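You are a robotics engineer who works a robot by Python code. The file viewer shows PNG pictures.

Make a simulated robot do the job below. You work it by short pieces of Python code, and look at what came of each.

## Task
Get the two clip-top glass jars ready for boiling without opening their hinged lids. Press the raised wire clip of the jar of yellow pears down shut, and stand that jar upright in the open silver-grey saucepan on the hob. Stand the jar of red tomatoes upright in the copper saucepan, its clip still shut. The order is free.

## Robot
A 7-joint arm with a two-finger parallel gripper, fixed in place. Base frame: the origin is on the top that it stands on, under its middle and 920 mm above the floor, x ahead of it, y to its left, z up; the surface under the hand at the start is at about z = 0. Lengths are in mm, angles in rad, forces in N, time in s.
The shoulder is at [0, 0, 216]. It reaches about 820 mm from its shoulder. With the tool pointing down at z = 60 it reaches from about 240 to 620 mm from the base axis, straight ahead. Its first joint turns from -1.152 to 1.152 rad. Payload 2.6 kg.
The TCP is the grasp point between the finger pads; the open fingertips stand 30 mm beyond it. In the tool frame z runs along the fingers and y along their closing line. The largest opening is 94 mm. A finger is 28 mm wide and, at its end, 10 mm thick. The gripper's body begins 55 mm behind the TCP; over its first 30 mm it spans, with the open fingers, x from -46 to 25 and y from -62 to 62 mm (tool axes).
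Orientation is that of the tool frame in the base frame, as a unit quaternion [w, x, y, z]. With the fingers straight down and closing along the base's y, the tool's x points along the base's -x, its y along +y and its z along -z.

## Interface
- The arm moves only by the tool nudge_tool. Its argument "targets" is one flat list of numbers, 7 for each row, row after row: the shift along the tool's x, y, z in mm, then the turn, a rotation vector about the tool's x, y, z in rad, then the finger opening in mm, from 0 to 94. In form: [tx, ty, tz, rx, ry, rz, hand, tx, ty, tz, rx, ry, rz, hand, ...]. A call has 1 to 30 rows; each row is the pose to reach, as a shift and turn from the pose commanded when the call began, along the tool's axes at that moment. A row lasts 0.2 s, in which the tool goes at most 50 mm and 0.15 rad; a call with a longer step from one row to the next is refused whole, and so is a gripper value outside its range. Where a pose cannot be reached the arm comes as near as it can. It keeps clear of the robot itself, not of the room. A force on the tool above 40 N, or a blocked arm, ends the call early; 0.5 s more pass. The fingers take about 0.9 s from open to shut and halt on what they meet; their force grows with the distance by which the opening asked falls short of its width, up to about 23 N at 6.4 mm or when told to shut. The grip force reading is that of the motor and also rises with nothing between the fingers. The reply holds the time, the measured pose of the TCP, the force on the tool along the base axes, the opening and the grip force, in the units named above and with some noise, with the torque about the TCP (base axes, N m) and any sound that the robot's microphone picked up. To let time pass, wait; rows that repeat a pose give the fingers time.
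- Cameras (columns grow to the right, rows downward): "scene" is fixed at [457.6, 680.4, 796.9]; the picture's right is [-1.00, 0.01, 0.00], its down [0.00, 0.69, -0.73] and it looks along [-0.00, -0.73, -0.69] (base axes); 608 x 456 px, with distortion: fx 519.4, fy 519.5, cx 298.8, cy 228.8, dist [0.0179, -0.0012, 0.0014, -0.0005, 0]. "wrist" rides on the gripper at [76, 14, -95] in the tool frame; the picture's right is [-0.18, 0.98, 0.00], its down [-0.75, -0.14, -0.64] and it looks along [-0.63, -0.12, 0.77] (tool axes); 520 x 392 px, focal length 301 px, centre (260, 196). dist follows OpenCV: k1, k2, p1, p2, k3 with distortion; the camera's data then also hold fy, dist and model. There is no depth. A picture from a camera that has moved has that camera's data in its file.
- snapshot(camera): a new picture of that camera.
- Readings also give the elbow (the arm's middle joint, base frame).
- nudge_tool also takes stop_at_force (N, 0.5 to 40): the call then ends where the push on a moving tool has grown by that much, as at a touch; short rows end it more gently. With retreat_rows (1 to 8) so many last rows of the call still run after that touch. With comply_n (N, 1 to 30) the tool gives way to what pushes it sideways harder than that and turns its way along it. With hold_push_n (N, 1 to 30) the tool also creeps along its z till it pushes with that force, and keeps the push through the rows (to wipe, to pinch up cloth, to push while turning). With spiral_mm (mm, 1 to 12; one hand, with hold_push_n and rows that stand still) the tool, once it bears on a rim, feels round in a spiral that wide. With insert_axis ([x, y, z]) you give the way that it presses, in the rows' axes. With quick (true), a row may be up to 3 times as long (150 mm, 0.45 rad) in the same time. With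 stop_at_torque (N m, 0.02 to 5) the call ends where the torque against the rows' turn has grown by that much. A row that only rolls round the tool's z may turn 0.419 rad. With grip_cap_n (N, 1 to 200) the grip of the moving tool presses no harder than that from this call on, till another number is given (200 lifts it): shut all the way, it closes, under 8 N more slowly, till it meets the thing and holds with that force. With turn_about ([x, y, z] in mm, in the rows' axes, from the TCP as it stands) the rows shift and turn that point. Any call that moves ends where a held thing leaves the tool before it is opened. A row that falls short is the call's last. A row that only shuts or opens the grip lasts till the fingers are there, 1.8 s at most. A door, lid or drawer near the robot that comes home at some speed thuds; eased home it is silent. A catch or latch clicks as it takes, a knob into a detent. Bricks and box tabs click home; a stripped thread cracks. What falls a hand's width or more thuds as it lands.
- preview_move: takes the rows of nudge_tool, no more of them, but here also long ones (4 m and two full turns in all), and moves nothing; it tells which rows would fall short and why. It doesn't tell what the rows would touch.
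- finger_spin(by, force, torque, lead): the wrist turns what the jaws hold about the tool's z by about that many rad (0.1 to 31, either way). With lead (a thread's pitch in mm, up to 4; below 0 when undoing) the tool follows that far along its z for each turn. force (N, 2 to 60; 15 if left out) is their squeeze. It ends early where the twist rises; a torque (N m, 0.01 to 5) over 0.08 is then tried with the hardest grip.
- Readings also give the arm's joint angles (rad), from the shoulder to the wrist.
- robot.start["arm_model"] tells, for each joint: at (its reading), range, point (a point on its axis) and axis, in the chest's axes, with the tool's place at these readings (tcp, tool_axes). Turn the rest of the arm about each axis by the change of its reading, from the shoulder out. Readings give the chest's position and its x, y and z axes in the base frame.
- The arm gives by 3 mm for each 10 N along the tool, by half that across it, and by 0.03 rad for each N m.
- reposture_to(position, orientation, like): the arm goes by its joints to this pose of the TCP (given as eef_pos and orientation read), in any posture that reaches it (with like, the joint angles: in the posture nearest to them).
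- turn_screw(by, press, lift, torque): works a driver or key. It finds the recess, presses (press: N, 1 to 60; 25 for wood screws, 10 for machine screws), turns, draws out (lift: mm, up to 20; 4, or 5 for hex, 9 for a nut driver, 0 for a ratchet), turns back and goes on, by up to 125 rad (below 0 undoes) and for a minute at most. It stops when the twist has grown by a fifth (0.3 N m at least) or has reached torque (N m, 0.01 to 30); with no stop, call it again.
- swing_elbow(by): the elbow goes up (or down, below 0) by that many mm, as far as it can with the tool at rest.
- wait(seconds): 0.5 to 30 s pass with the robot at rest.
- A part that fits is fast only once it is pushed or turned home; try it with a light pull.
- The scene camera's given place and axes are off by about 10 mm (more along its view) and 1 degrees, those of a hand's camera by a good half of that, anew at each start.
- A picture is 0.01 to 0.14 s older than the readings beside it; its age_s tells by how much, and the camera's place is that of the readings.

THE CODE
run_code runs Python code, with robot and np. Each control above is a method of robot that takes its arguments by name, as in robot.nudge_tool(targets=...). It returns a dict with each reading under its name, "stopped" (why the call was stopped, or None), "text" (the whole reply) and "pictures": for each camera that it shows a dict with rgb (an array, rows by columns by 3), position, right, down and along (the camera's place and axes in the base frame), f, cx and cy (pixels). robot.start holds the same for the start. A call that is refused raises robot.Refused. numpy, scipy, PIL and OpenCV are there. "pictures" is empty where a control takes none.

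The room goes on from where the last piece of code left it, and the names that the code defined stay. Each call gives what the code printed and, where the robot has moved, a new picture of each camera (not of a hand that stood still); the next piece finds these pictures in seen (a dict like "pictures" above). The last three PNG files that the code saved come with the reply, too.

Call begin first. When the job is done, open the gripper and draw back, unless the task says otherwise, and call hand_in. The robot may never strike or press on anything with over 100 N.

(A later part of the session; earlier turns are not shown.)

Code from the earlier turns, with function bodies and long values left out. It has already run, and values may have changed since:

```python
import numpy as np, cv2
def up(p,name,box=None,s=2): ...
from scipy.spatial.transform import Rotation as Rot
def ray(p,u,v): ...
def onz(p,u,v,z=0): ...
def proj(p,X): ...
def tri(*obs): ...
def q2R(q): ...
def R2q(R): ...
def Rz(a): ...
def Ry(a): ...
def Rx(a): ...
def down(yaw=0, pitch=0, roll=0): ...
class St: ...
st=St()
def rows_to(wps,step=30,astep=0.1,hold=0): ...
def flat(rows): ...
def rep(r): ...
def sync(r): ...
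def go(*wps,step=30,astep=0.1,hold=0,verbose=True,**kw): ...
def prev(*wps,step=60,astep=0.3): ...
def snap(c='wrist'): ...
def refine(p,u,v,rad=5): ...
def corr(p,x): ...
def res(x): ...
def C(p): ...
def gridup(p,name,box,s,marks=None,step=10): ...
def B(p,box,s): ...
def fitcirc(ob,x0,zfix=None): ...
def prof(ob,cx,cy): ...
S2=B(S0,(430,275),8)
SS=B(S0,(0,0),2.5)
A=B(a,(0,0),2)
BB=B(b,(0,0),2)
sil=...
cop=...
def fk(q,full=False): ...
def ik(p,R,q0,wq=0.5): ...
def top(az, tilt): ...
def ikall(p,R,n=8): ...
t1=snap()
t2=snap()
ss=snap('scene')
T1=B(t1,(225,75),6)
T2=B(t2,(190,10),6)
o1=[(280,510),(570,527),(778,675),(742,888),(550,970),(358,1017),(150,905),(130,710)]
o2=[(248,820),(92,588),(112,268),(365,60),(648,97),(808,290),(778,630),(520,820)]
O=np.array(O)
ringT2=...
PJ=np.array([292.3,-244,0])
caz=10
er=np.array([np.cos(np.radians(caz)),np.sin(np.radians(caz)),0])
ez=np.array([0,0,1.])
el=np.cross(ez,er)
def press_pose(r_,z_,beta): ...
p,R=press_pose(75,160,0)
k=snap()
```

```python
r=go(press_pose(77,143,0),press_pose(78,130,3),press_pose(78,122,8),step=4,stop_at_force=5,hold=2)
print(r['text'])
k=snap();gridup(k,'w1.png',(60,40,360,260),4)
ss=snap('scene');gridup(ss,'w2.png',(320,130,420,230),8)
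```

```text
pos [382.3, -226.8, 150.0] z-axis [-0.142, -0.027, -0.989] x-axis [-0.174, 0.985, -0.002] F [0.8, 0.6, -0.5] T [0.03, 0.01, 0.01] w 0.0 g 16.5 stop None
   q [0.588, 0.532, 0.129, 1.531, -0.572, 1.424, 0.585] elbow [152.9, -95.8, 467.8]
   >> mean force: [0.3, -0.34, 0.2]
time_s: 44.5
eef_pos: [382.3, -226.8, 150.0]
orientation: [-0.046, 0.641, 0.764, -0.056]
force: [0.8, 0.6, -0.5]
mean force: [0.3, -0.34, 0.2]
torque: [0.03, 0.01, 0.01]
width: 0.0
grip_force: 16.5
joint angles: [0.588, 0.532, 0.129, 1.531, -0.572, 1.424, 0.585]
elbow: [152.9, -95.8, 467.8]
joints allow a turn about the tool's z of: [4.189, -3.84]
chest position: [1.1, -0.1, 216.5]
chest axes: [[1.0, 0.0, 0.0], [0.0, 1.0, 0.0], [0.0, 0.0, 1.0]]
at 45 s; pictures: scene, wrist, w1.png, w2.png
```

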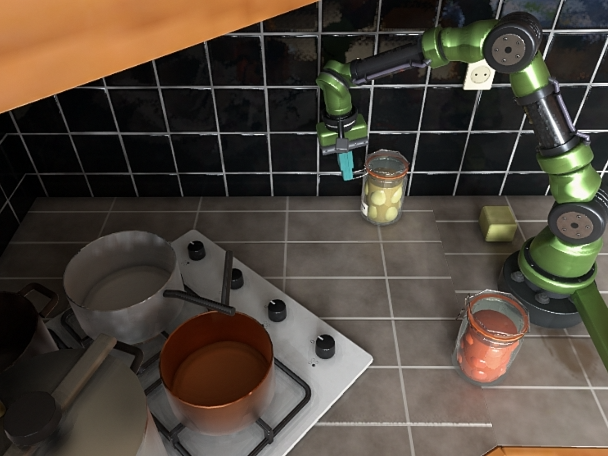

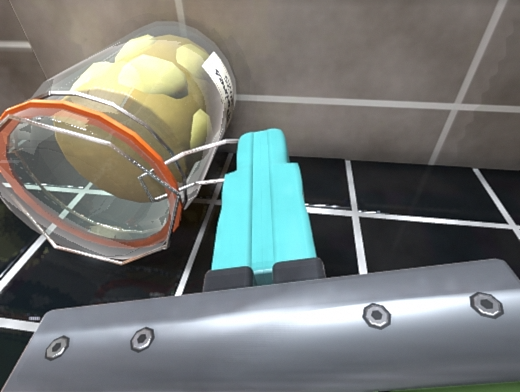

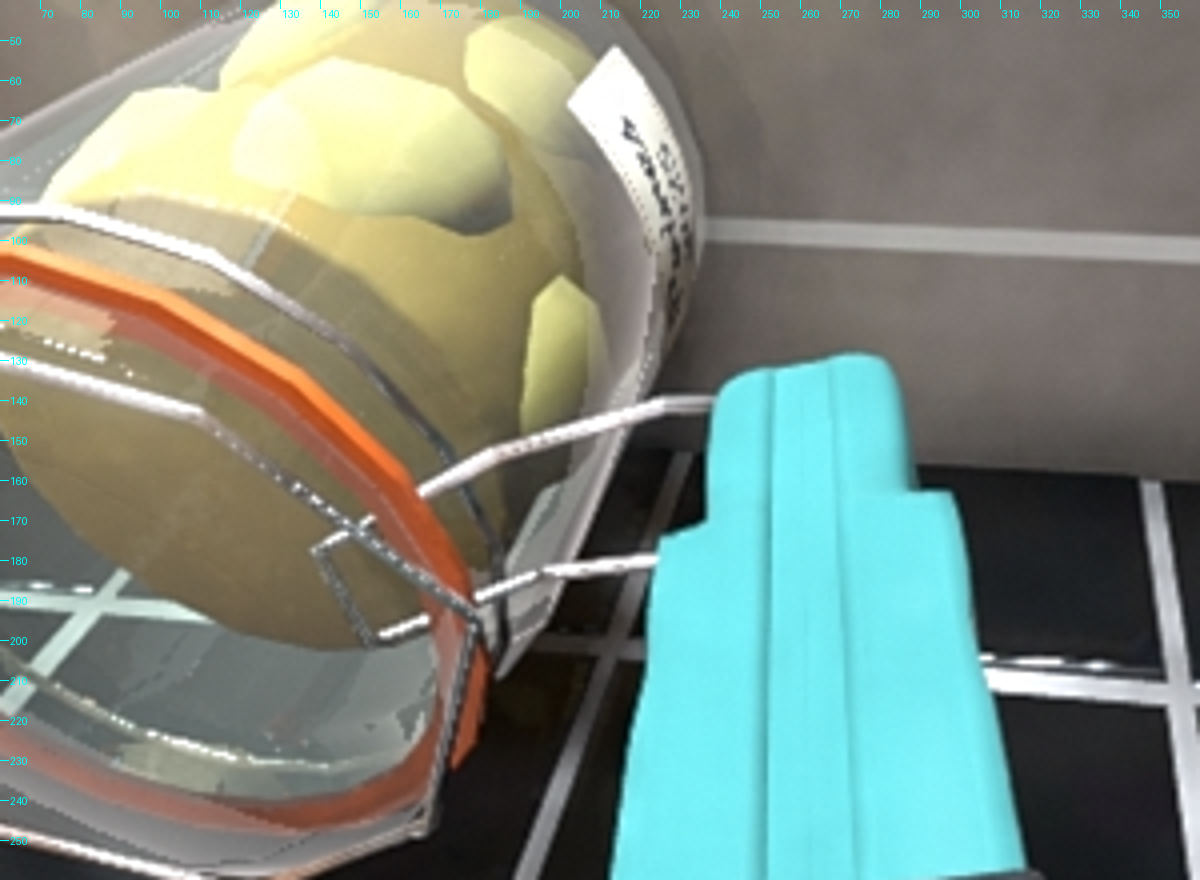

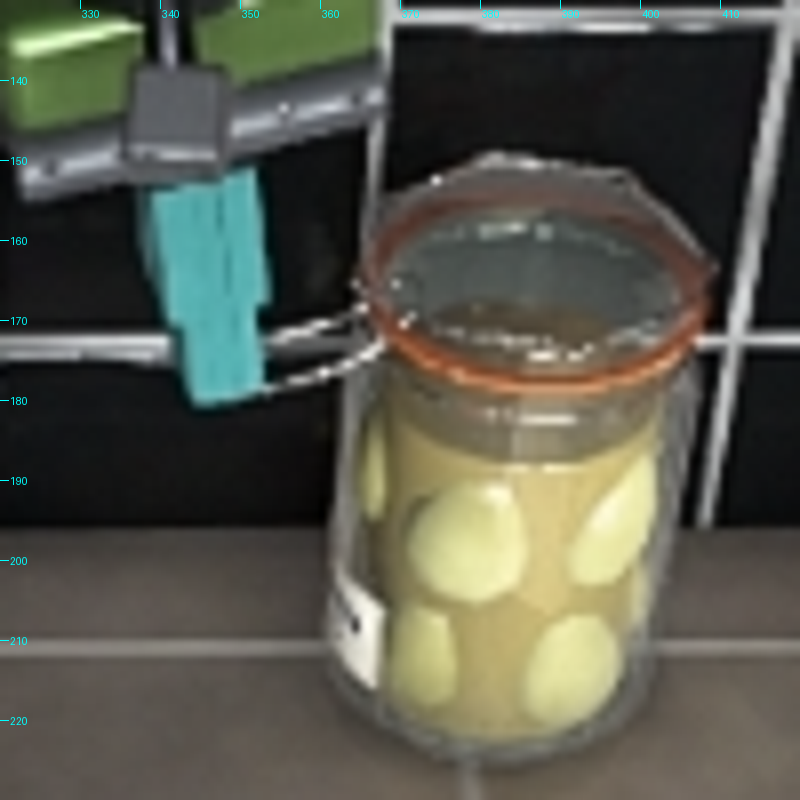

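```python
def arc(phi,beta,d=29):
    a_=np.radians(phi)
    return press_pose(50.5+d*np.cos(a_)-1.0*np.sin(a_),124+d*np.sin(a_)+1.0*np.cos(a_),beta)
r=go(arc(-15,13),arc(-25,18),arc(-35,22),arc(-45,26),step=3,stop_at_force=5,hold=2)
k=snap();gridup(k,'w1.png',(60,40,360,260),4)
ss=snap('scene');gridup(ss,'w2.png',(320,130,420,230),8)
```

```text
pos [384.6, -227.2, 126.0] z-axis [-0.431, -0.075, -0.899] x-axis [-0.168, 0.986, -0.002] F [-0.2, -0.2, -0.8] T [-0.03, -0.03, 0.01] w 0.0 g 17.0 stop None
   q [0.445, 0.737, 0.038, 1.319, -0.824, 1.777, 0.517] elbow [207.7, -97.2, 426.8]
   >> mean force: [-0.43, 0.14, -0.07]
at 47 s; pictures: scene, wrist, w1.png, w2.png
```

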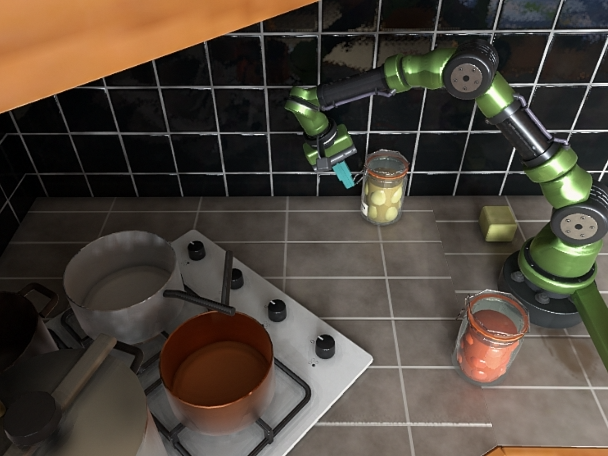

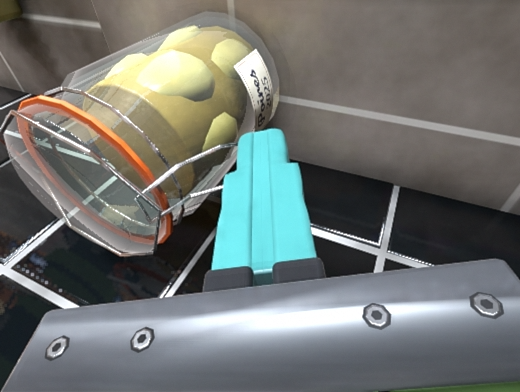

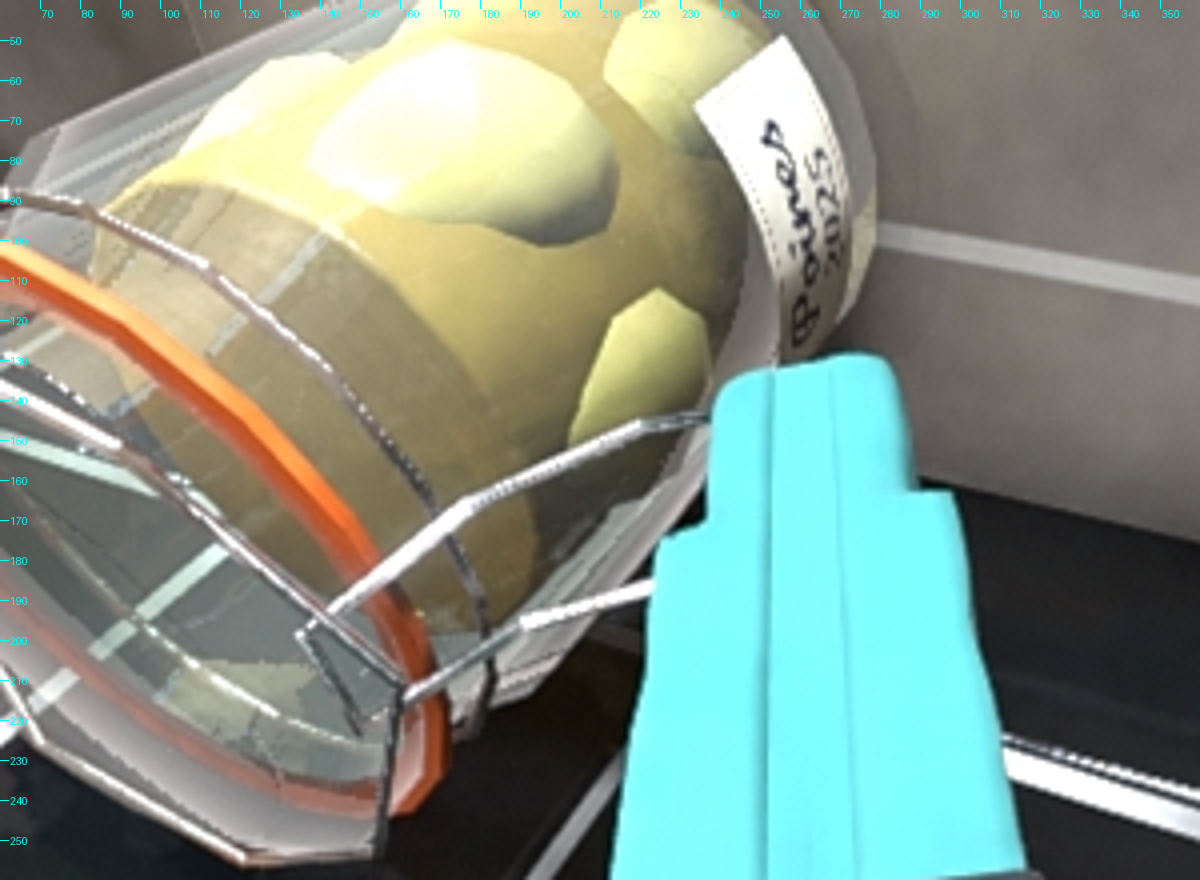

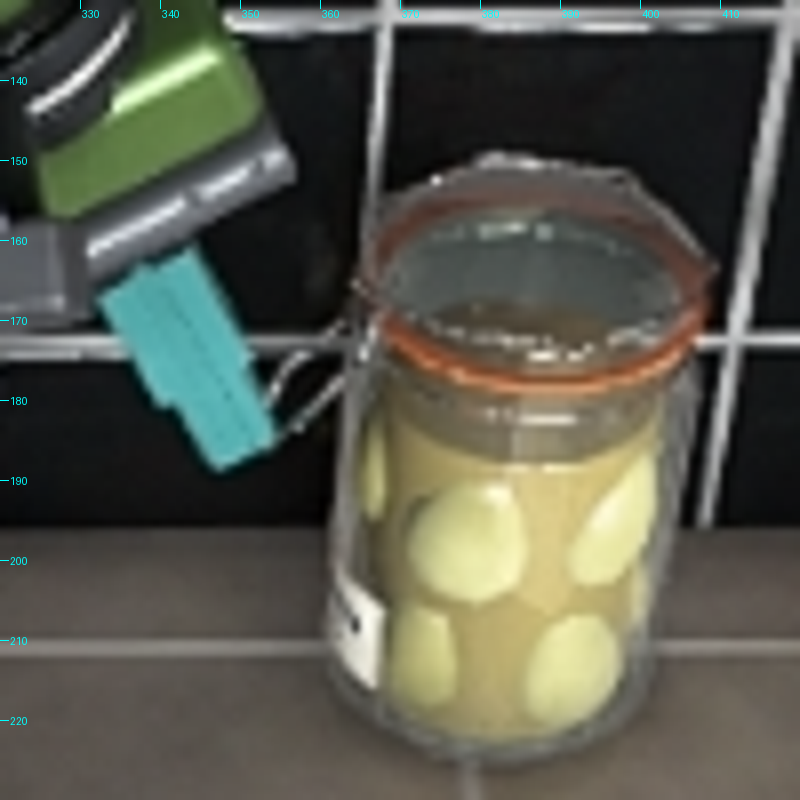

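```python
r=go(arc(-55,29),arc(-62,31),arc(-68,33),step=1.5,stop_at_force=4,hold=2)
print(r['text'])
k=snap();gridup(k,'w1.png',(60,40,360,260),4)
ss=snap('scene');gridup(ss,'w2.png',(320,130,420,230),8)
```

```text
pos [378.4, -228.8, 117.2] z-axis [-0.537, -0.091, -0.839] x-axis [-0.172, 0.985, 0.004] F [-0.2, -0.7, -0.2] T [0.03, 0.03, -0.01] w 0.0 g 16.7 stop None
   q [0.407, 0.81, -0.005, 1.26, -0.913, 1.909, 0.447] elbow [225.0, -95.3, 411.9]
   >> mean force: [-0.15, -0.13, -0.06]
time_s: 49.5
eef_pos: [378.4, -228.8, 117.2]
orientation: [-0.184, 0.616, 0.734, -0.216]
force: [-0.2, -0.7, -0.2]
mean force: [-0.15, -0.13, -0.06]
torque: [0.03, 0.03, -0.01]
width: 0.0
grip_force: 16.7
joint angles: [0.407, 0.81, -0.005, 1.26, -0.913, 1.909, 0.447]
elbow: [225.0, -95.3, 411.9]
joints allow a turn about the tool's z of: [4.189, -3.491]
chest position: [1.1, -0.1, 216.5]
chest axes: [[1.0, 0.0, 0.0], [0.0, 1.0, 0.0], [0.0, 0.0, 1.0]]
at 50 s; pictures: scene, wrist, w1.png, w2.png
```

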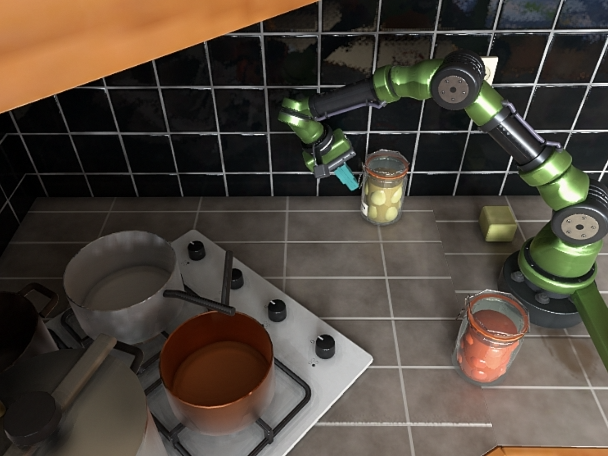

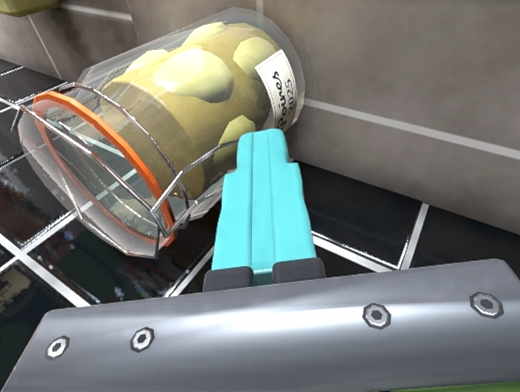

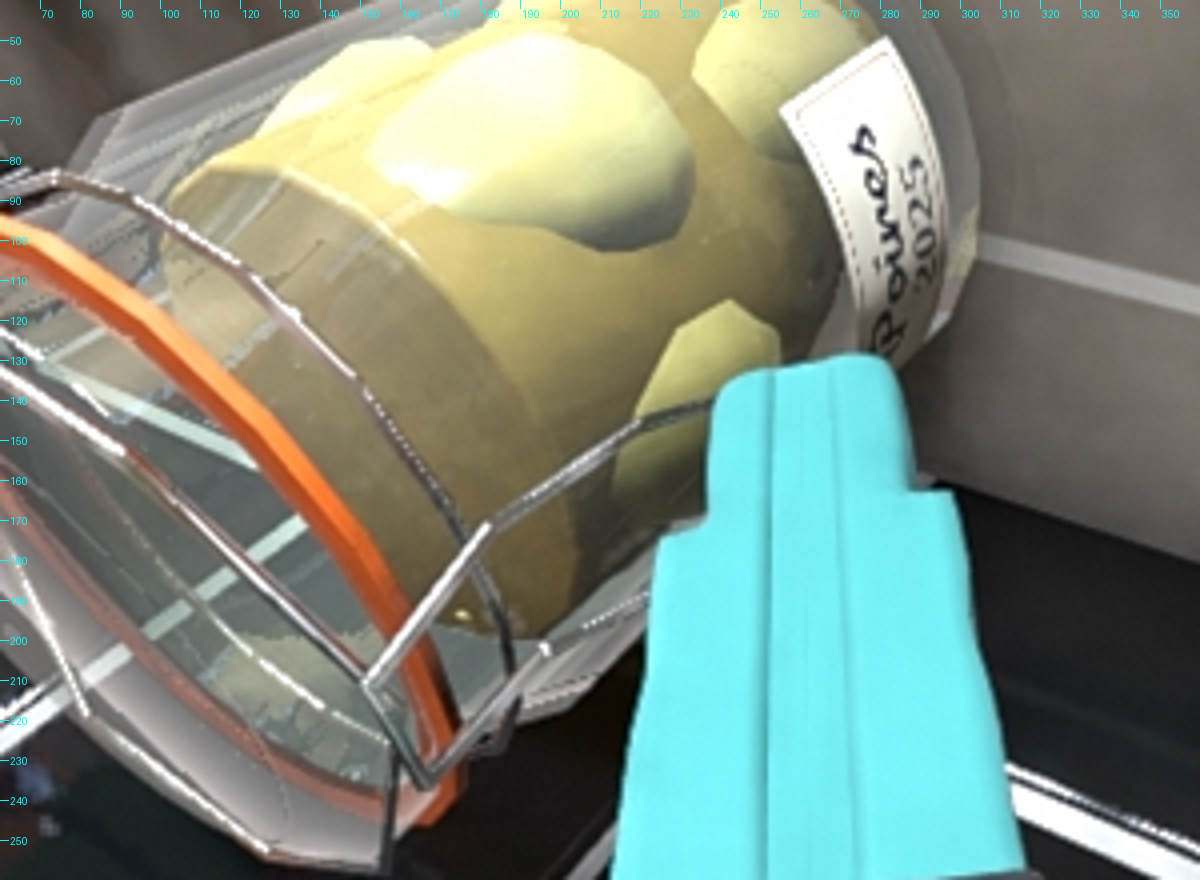

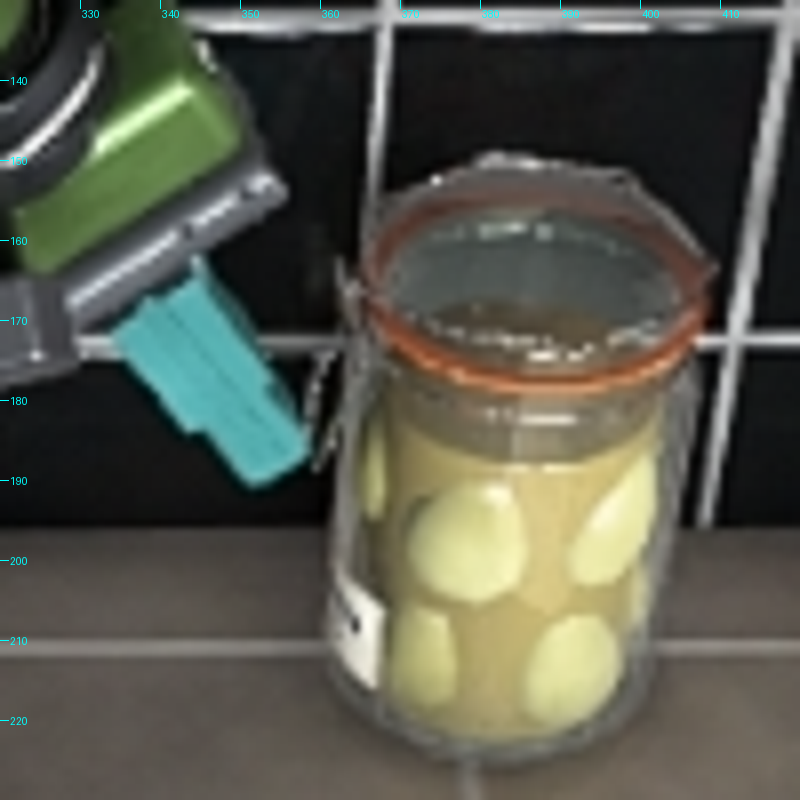

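```python
r=go(arc(-75,33),arc(-84,33),step=0.6,stop_at_force=2.5,hold=2)
print(r['text'])
k=snap();gridup(k,'w1.png',(60,40,360,260),4)
ss=snap('scene');gridup(ss,'w2.png',(320,130,420,230),8)
```

```text
pos [375.7, -229.3, 116.3] z-axis [-0.537, -0.087, -0.839] x-axis [-0.169, 0.986, 0.006] F [0.6, 0.1, 0.1] T [-0.01, -0.02, -0.02] w 0.0 g 16.8 stop stopped in row 7: the force on the tool changed by as much as was asked; the commanded pose now lies on the row's line, as far along as the tool got
   q [0.408, 0.806, -0.005, 1.272, -0.908, 1.897, 0.456] elbow [223.1, -98.1, 411.6]
time_s: 51.4
eef_pos: [375.7, -229.3, 116.3]
orientation: [-0.185, 0.618, 0.734, -0.215]
force: [0.6, 0.1, 0.1]
torque: [-0.01, -0.02, -0.02]
width: 0.0
grip_force: 16.8
joint angles: [0.408, 0.806, -0.005, 1.272, -0.908, 1.897, 0.456]
elbow: [223.1, -98.1, 411.6]
joints allow a turn about the tool's z of: [4.189, -3.491]
chest position: [1.1, -0.1, 216.5]
chest axes: [[1.0, 0.0, 0.0], [0.0, 1.0, 0.0], [0.0, 0.0, 1.0]]
stopped in row 7: the force on the tool changed by as much as was asked; the commanded pose now lies on the row's line, as far along as the tool got
at 51 s; pictures: scene, wrist, w1.png, w2.png
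```

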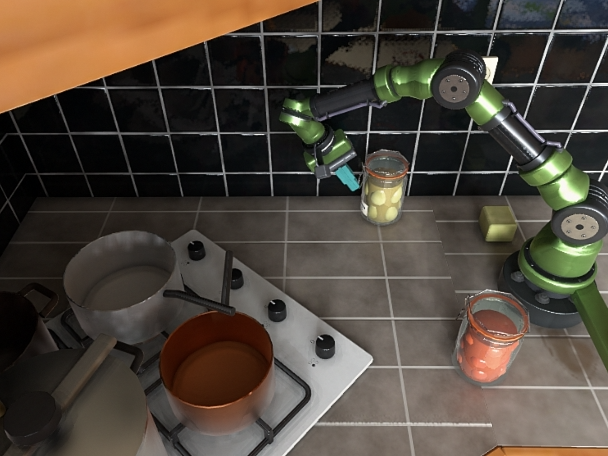

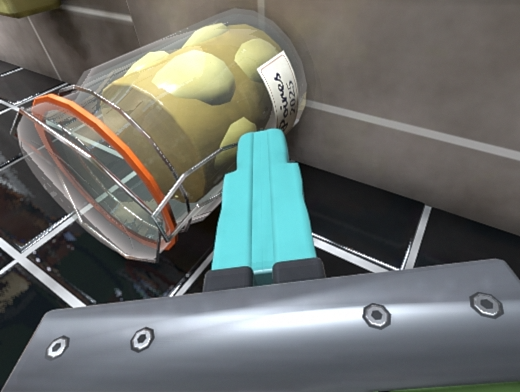

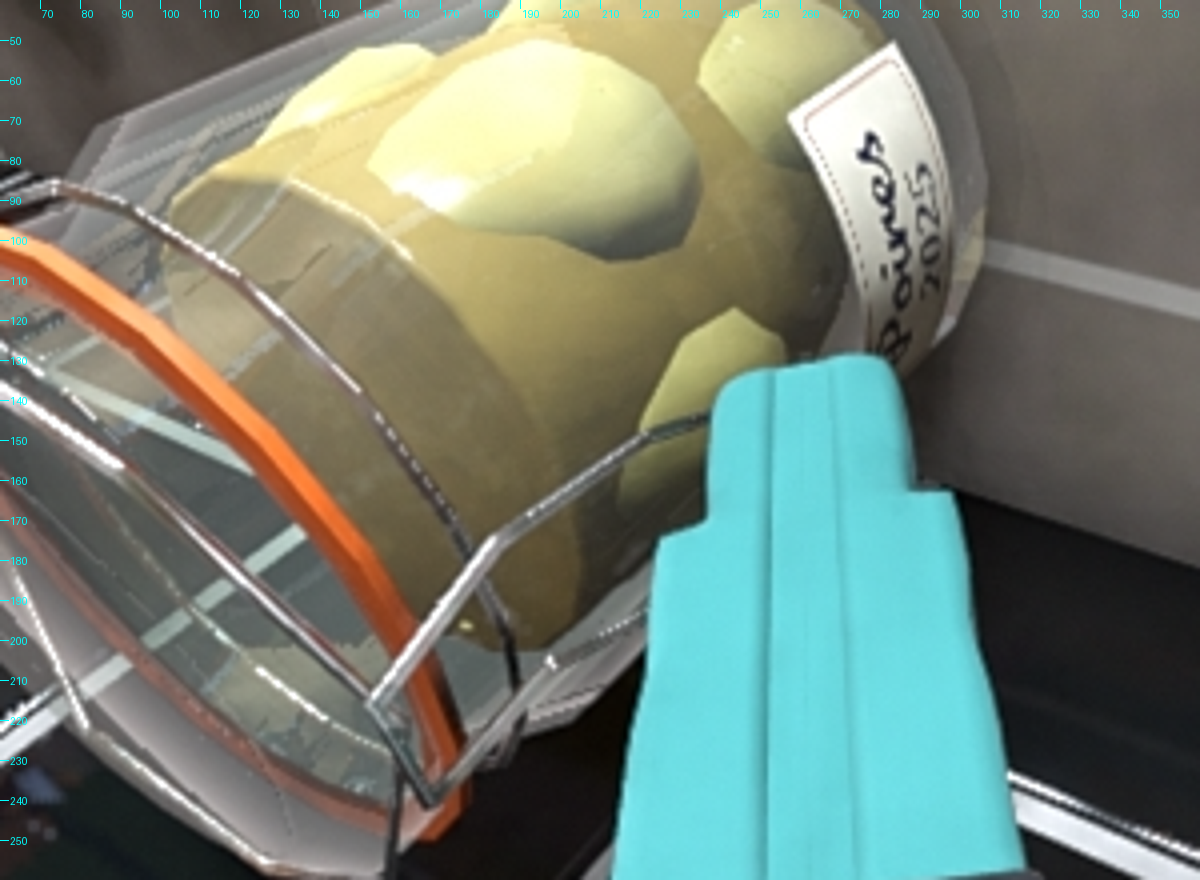

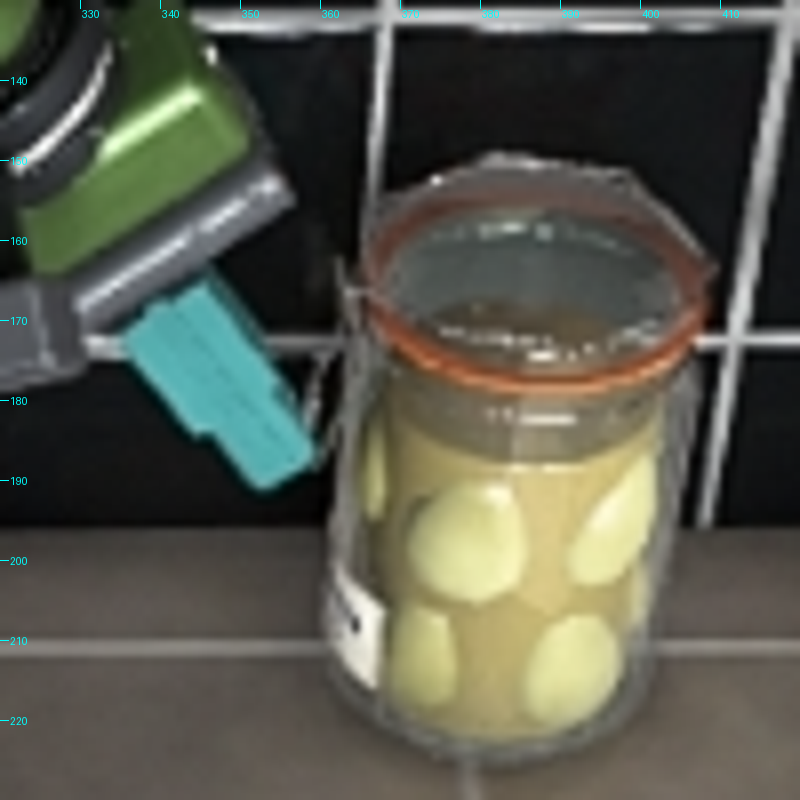

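```python
r=go((st.p+er*30+[0,0,10],),step=10)
r=go((st.p+er*10+[0,20,90],),([350,-140,230],down(-80,15)),([330,-130,200],down(-80,25),94),([330,-135,125],down(-80,45)),hold=1)
h2=snap(); gridup(h2,'w1.png',(120,20,340,280),4)
```

```text
pos [406.0, -222.5, 125.8] z-axis [-0.539, -0.09, -0.837] x-axis [-0.171, 0.985, 0.004] F [0.8, -0.5, -0.7] T [-0.01, 0.02, -0.02] w 0.0 g 16.7 stop None
   q [0.367, 0.883, -0.024, 1.096, -0.958, 2.046, 0.367] elbow [240.9, -95.0, 390.1]
pos [329.6, -135.3, 124.4] z-axis [0.127, -0.702, -0.701] x-axis [-0.125, 0.689, -0.714] F [-0.7, 0.1, -0.1] T [-0.03, 0.03, 0.01] w 93.6 g 0.1 stop None
   q [0.045, 0.269, 0.068, 2.283, -1.461, 1.033, 2.068] elbow [108.5, -4.3, 506.5]
at 57 s; pictures: scene, wrist, w1.png
```

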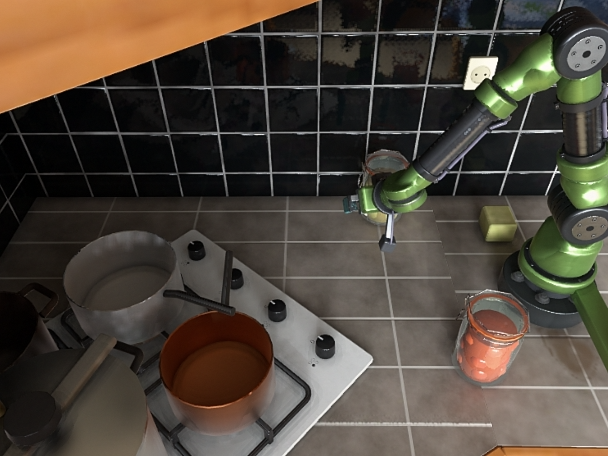

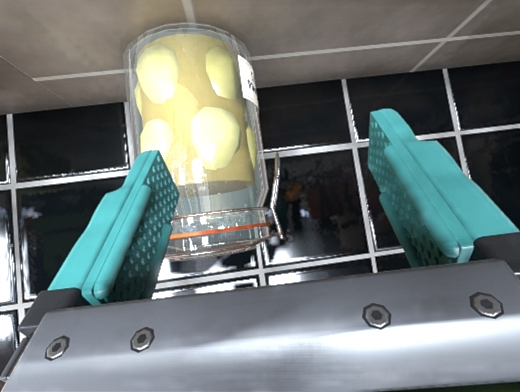

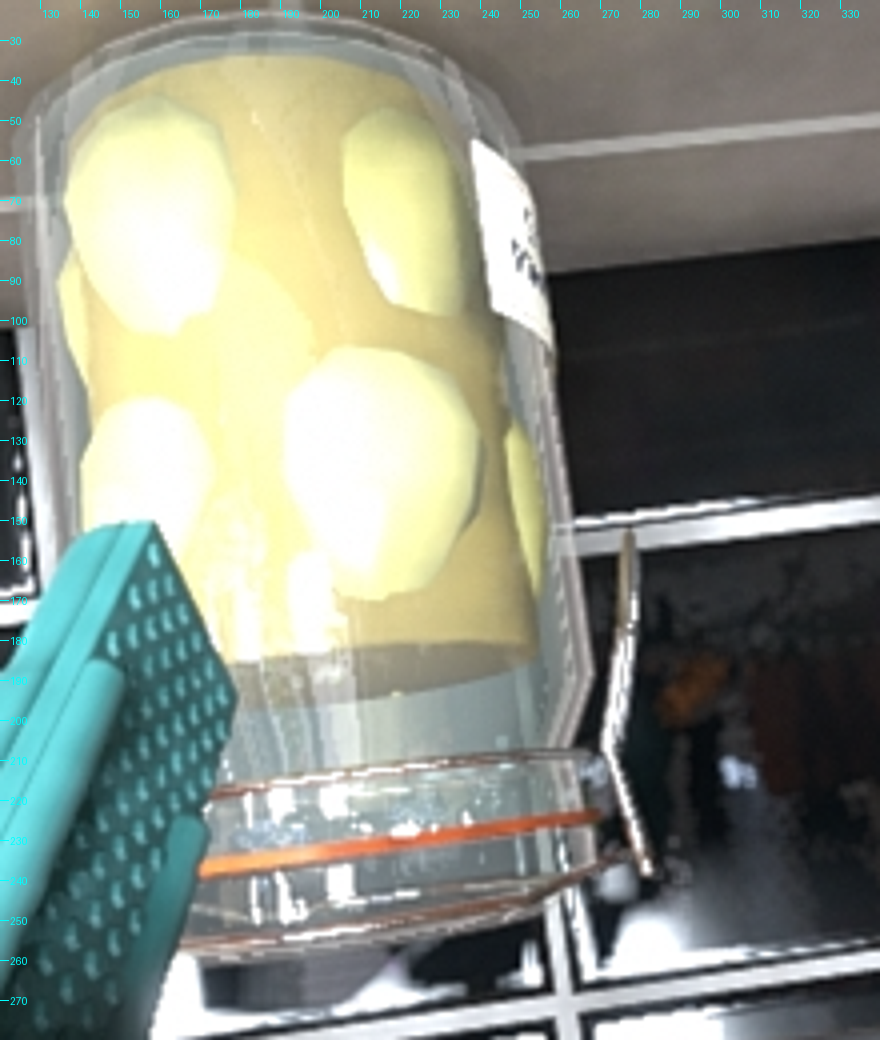

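```python
H2=B(h2,(120,20),4)
for n,q in dict(tip=(628,535),piv=(610,750),bail=(648,872)).items():
    o,dd=ray(*H2(*q));X=o+dd*((PJ-o)@el)/(dd@el);print(n,X,(X-PJ)@er)
r=go(([340,-90,250],down(-70,15)),([450,0,330],down(0,0)))
prev(([600,30,360],down(10,20)))
r=go(([560,40,370],down(5,10)),hold=1)
p1=snap();up(p1,'w1.png',s=2)
r=go(([500,190,350],down(20,0)),hold=1)
p2=snap();up(p2,'w2.png',s=2)
```

```text
tip [ 349.5 -233.9   87. ] 58.098480158687785
piv [ 340.8 -235.5  125.8] 49.21553411046825
bail [ 344.4 -234.8  148.6] 52.92632679530522
pos [450.1, 2.2, 329.8] z-axis [-0.004, -0.002, -1.0] x-axis [-1.0, -0.004, 0.004] F [0.3, 0.1, -0.2] T [-0.01, 0.01, 0.02] w 93.6 g 0.1 stop None
   q [0.173, 0.393, 0.271, 1.161, -0.745, 1.96, -0.572] elbow [142.3, -18.2, 493.7]
would fall short: row 3 (row 3: the arm is stretched; short by 6.0 mm and 0.017 rad; no clear posture reaches the last pose from here; it does with the tool turned by [0.052, -0.262, 0.0] rad about the base axes)
!! off by [14.5  0.2  6. ]
time_s: 62.3
eef_pos: [545.5, 39.8, 364.0]
orientation: [0.076, -0.042, 0.996, 0.002]
force: [0.1, 0.7, -0.1]
torque: [0.01, 0.01, 0.04]
width: 93.6
grip_force: 0.0
joint angles: [-0.051, 0.871, 0.159, 0.225, -1.077, 2.435, -0.932]
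elbow: [255.0, 18.3, 395.3]
out of reach, approached as far as the arm can: row 5 (row 5: the arm is stretched; short by 14.0 mm and 0.017 rad)
joints allow a turn about the tool's z of: [4.014, -2.094]
chest position: [1.1, -0.1, 216.5]
chest axes: [[1.0, 0.0, 0.0], [0.0, 1.0, 0.0], [0.0, 0.0, 1.0]]
pos [545.5, 39.8, 364.0] z-axis [0.151, 0.01, -0.988] x-axis [-0.985, -0.083, -0.152] F [0.1, 0.7, -0.1] T [0.01, 0.01, 0.04] w 93.6 g 0.0 stop None
   q [-0.051, 0.871, 0.159, 0.225, -1.077, 2.435, -0.932] elbow [255.0, 18.3, 395.3]
   >> out of reach, approached as far as the arm can: row 5 (row 5: the arm is stretched; short by 14.0 mm and 0.017 rad)
!! off by [-19.5  56.4  -6. ]
time_s: 63.6
eef_pos: [519.5, 133.6, 356.0]
orientation: [0.033, -0.124, 0.992, -0.002]
force: [-0.4, -0.3, -0.5]
torque: [-0.01, 0.02, -0.01]
width: 93.6
grip_force: 0.1
joint angles: [-0.244, 0.885, 0.099, 0.225, -1.154, 2.587, -1.04]
elbow: [249.2, 65.6, 391.4]
out of reach, approached as far as the arm can: row 4 (row 4: the arm is stretched; short by 7.0 mm and 0.017 rad)
joints allow a turn about the tool's z of: [4.189, -2.094]
chest position: [1.1, -0.1, 216.5]
chest axes: [[1.0, 0.0, 0.0], [0.0, 1.0, 0.0], [0.0, 0.0, 1.0]]
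pos [519.5, 133.6, 356.0] z-axis [0.066, 0.004, -0.998] x-axis [-0.967, -0.246, -0.065] F [-0.4, -0.3, -0.5] T [-0.01, 0.02, -0.01] w 93.6 g 0.1 stop None
   q [-0.244, 0.885, 0.099, 0.225, -1.154, 2.587, -1.04] elbow [249.2, 65.6, 391.4]
   >> out of reach, approached as far as the arm can: row 4 (row 4: the arm is stretched; short by 7.0 mm and 0.017 rad)
at 64 s; pictures: scene, wrist, w1.png, w2.png
```

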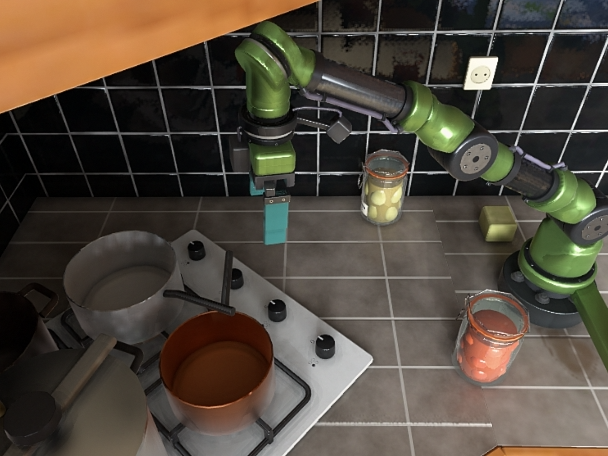

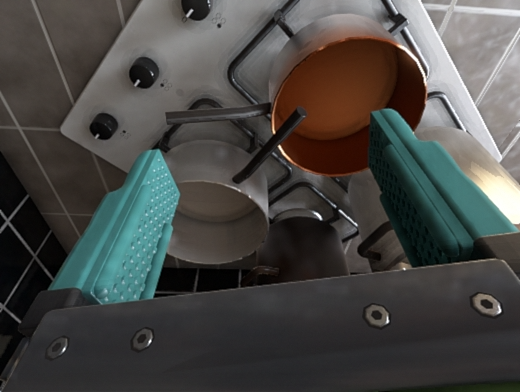

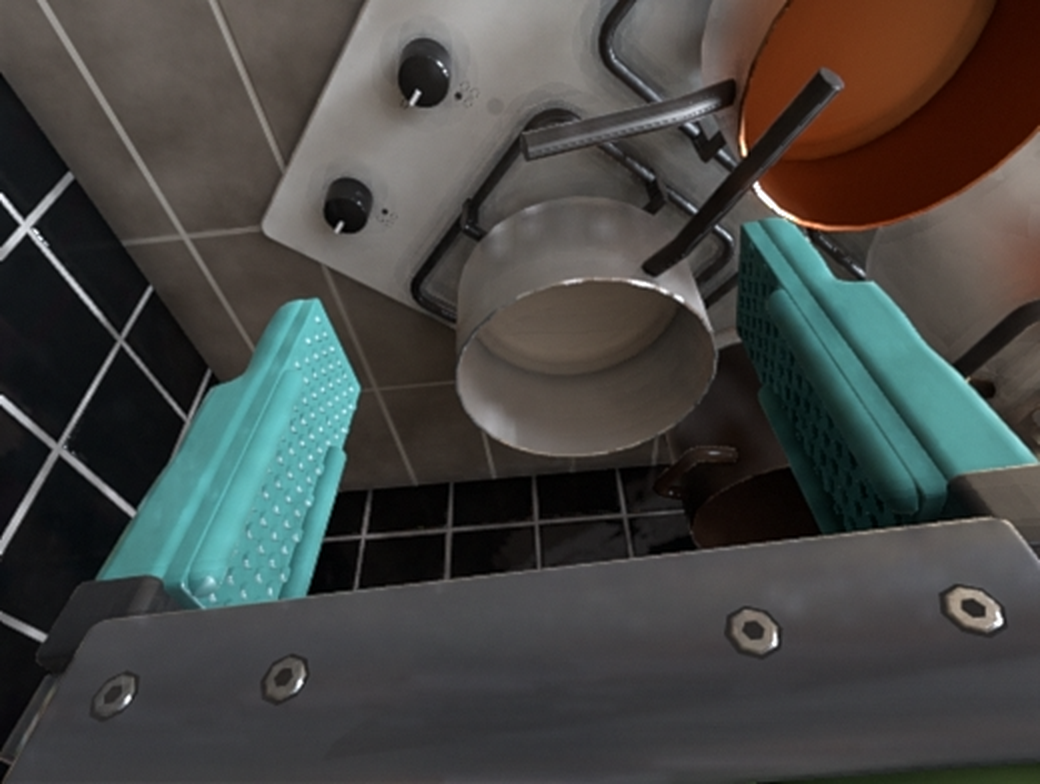

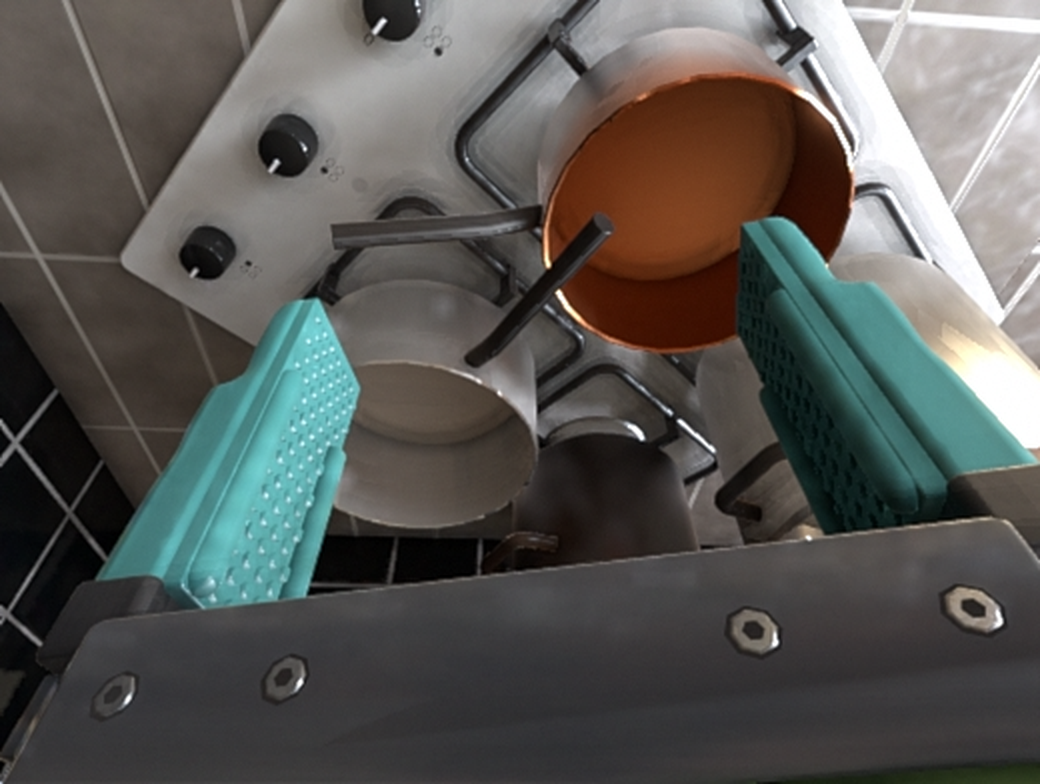

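```python
P1=B(p1,(0,0),2);P2=B(p2,(0,0),2)
silw=[P1(*q) for q in [(457,375),(480,322),(530,291),(600,279),(670,296),(717,358),(690,415),(640,445),(570,456),(500,440)]]+[P2(*q) for q in [(380,362),(450,368),(510,403),(537,460),(500,508),(430,527),(360,518)]]+sil[9:]
print('silver wrist',fitcirc(silw,[780,0,100,140]),' +scene',fitcirc(silw+sil[:9],[780,0,100,140]))
copw=[P1(*q) for q in [(785,5),(750,75),(742,130),(765,197),(850,229),(930,210),(1020,145)]]+[P2(*q) for q in [(544,240),(575,160),(640,98),(715,74),(800,95),(853,180),(565,305),(620,342),(670,351),(730,338)]]
print('copper wrist',fitcirc(copw,[600,200,80,140]),' +scene',fitcirc(copw+cop[:9],[600,200,80,140]), fitcirc(copw+cop[:9]+cop[9:12],[600,200,80,140]))
print('silver handle end',tri(SS(583,778),P1(830,80),P2(602,224)))
print('copper handle end',tri(SS(573,629),A(621,322),BB(562,432),P1(526,146),P2(334,237)))
print('copper handle root',tri(P1(732,94),P2(540,217)))
print('silver floor',fitcirc([P1(*q) for q in [(485,335),(520,365),(570,375),(630,360),(675,315)]]+[P2(*q) for q in [(360,420),(400,440),(450,442),(505,412)]]+[SS(*q) for q in [(205,755),(250,695),(330,665),(390,670),(420,690)]],[780,70,80,50]))
print('copper floor',fitcirc([P1(*q) for q in [(790,160),(860,145),(940,90),(990,15)]]+[P2(*q) for q in [(600,268),(660,279),(730,250),(785,180),(797,120)]]+[SS(*q) for q in [(433,950),(470,885),(550,852),(630,865),(672,905)]],[600,230,80,50]))
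print('cooker handle',tri(SS(280,850)), 'cooker side handle',tri(SS(350,880),P2(722,500)))
```

```text
silver wrist (array([777.6,  68.1,  92.9, 155. ]), np.float64(5.150430161555889))  +scene (array([782. ,  68.9,  93.8, 152.5]), np.float64(6.551750126564613))
copper wrist (array([600.8, 235.9,  83.5, 135.5]), np.float64(2.1590262214778875))  +scene (array([598.9, 235. ,  83.5, 138. ]), np.float64(3.093914867295581)) (array([599.5, 234.5,  82.9, 138. ]), np.float64(7.485334885813586))
silver handle end (array([578.2, 177.3, 168.4]), [0.9, 0.3, 1.1])
copper handle end (array([598.6,  40.9, 159.4]), [1.3, 1.2, 1.7, 1.6, 0.7])
copper handle root (array([598.9, 149.3, 126. ]), [0.6, 0.6])
silver floor (array([787.7,  68.1,  82.5,  64.2]), np.float64(6.378805857785565))
copper floor (array([599. , 233.9,  81.2,  58. ]), np.float64(2.8337150062061482))
cooker handle (array([471.1, 661.3, 777.1]), [0.0]) cooker side handle (array([700. , 270.4, 223.1]), [20.2, 20.2])
at 64 s; pictures: none, as the robot has not moved
```

```python
r=go(([430,30,320],down(0,0),94),([330,-170,260],down(-45,0)),([292.3,-244,230],down(-45,0)))
r=go(([292.3,-244,195],),step=10,hold=2,stop_at_force=5)
def circ(c,rad,z,n=36): 
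    t=np.linspace(0,2*np.pi,n,endpoint=False);return np.c_[c[0]+rad*np.cos(t),c[1]+rad*np.sin(t),np.full(n,z)]
k=snap();gridup(k,'w1.png',(130,0,410,260),4,marks=np.r_[circ(PJ,46.5,135.5),circ(PJ,48,1)])
ss=snap('scene');gridup(ss,'w2.png',(320,70,460,230),6)
```

```text
pos [290.4, -241.6, 229.2] z-axis [0.004, 0.005, -1.0] x-axis [-0.708, 0.706, 0.0] F [0.2, -0.8, 0.0] T [-0.02, -0.04, -0.04] w 93.6 g 0.1 stop None
   q [0.625, 0.173, -0.079, 1.777, -0.384, 1.415, -0.332] elbow [64.3, -47.2, 518.3]
pos [290.8, -243.6, 192.1] z-axis [0.002, 0.006, -1.0] x-axis [-0.708, 0.706, 0.002] F [0.5, 0.3, 0.0] T [0.0, 0.01, 0.01] w 93.6 g 0.0 stop None
   q [0.627, 0.215, -0.082, 1.845, -0.332, 1.279, -0.291] elbow [74.6, -54.0, 511.2]
   >> mean force: [-0.26, 0.35, -0.35]
at 70 s; pictures: scene, wrist, w1.png, w2.png
```

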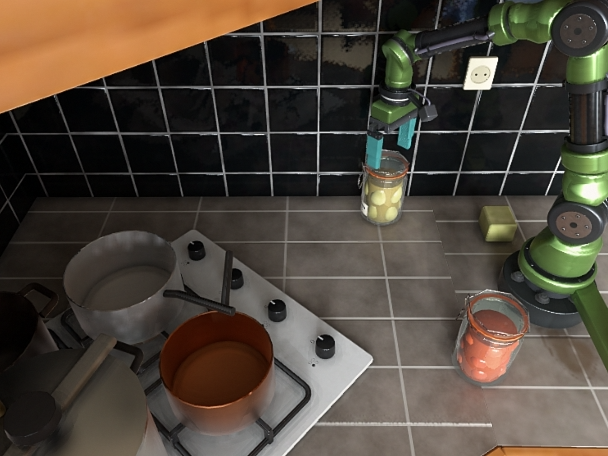

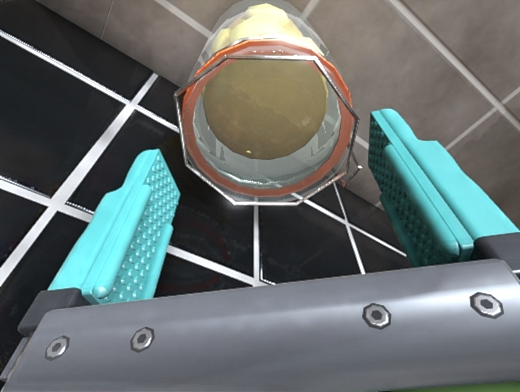

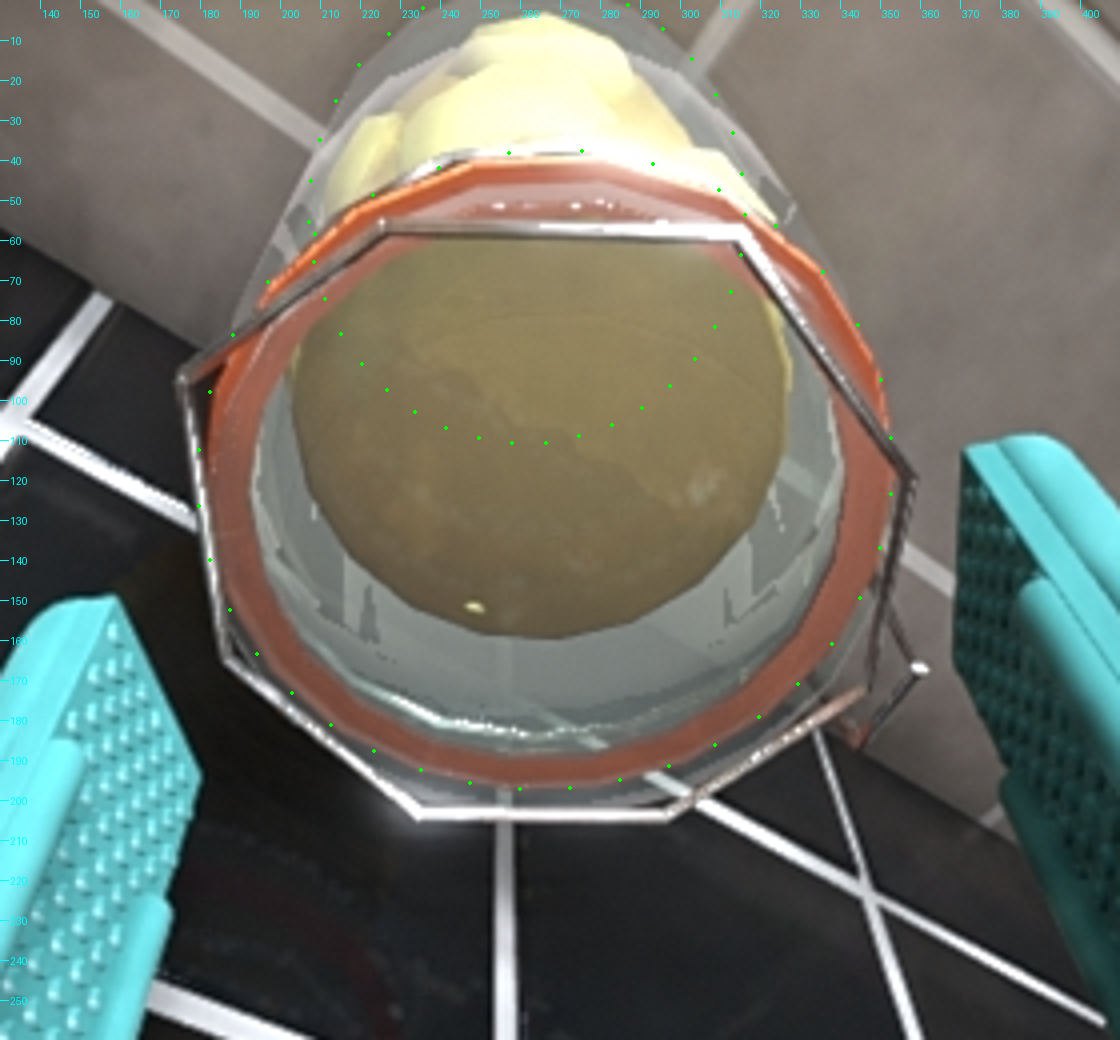

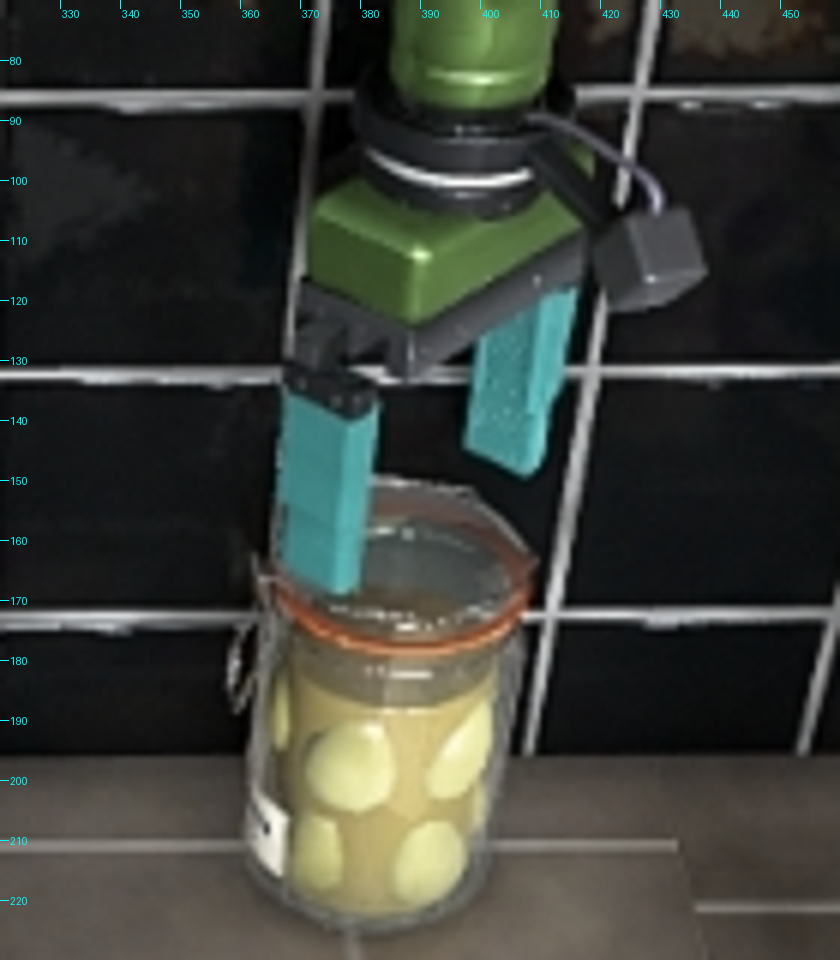

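```python
sync(st.last)
print(proj(C(k),[st.p+st.R@np.array([x,y,30]) for y in(-47,47) for x in(14,-14)]))
r=go(([292.3,-244,180],down(-45,0)),step=5,stop_at_force=3,hold=1)
if not r['stopped']: r=go(([292.3,-244,154],),step=3,stop_at_force=3,hold=2)
k=snap();gridup(k,'w1.png',(100,20,440,300),3,marks=np.r_[circ(PJ,46.5,135.5)])
ss=snap('scene');gridup(ss,'w2.png',(320,90,460,230),6)
```

```text
[[160.8 147.6]
 [182.1 193.4]
 [369.  110.9]
 [366.5 164.5]]
pos [291.9, -243.8, 180.9] z-axis [-0.01, -0.002, -1.0] x-axis [-0.708, 0.706, 0.005] F [0.8, -0.6, 0.8] T [0.01, -0.01, 0.0] w 93.6 g 0.1 stop None
   q [0.62, 0.236, -0.082, 1.855, -0.33, 1.239, -0.265] elbow [80.4, -60.0, 513.0]
pos [291.6, -245.1, 155.0] z-axis [-0.01, -0.002, -1.0] x-axis [-0.708, 0.706, 0.005] F [0.0, 0.5, 1.2] T [0.0, 0.06, -0.04] w 93.6 g 0.1 stop None
   q [0.621, 0.272, -0.084, 1.899, -0.293, 1.141, -0.239] elbow [87.3, -66.8, 507.9]
   >> mean force: [0.38, -0.09, -0.33]
at 74 s; pictures: scene, wrist, w1.png, w2.png
```

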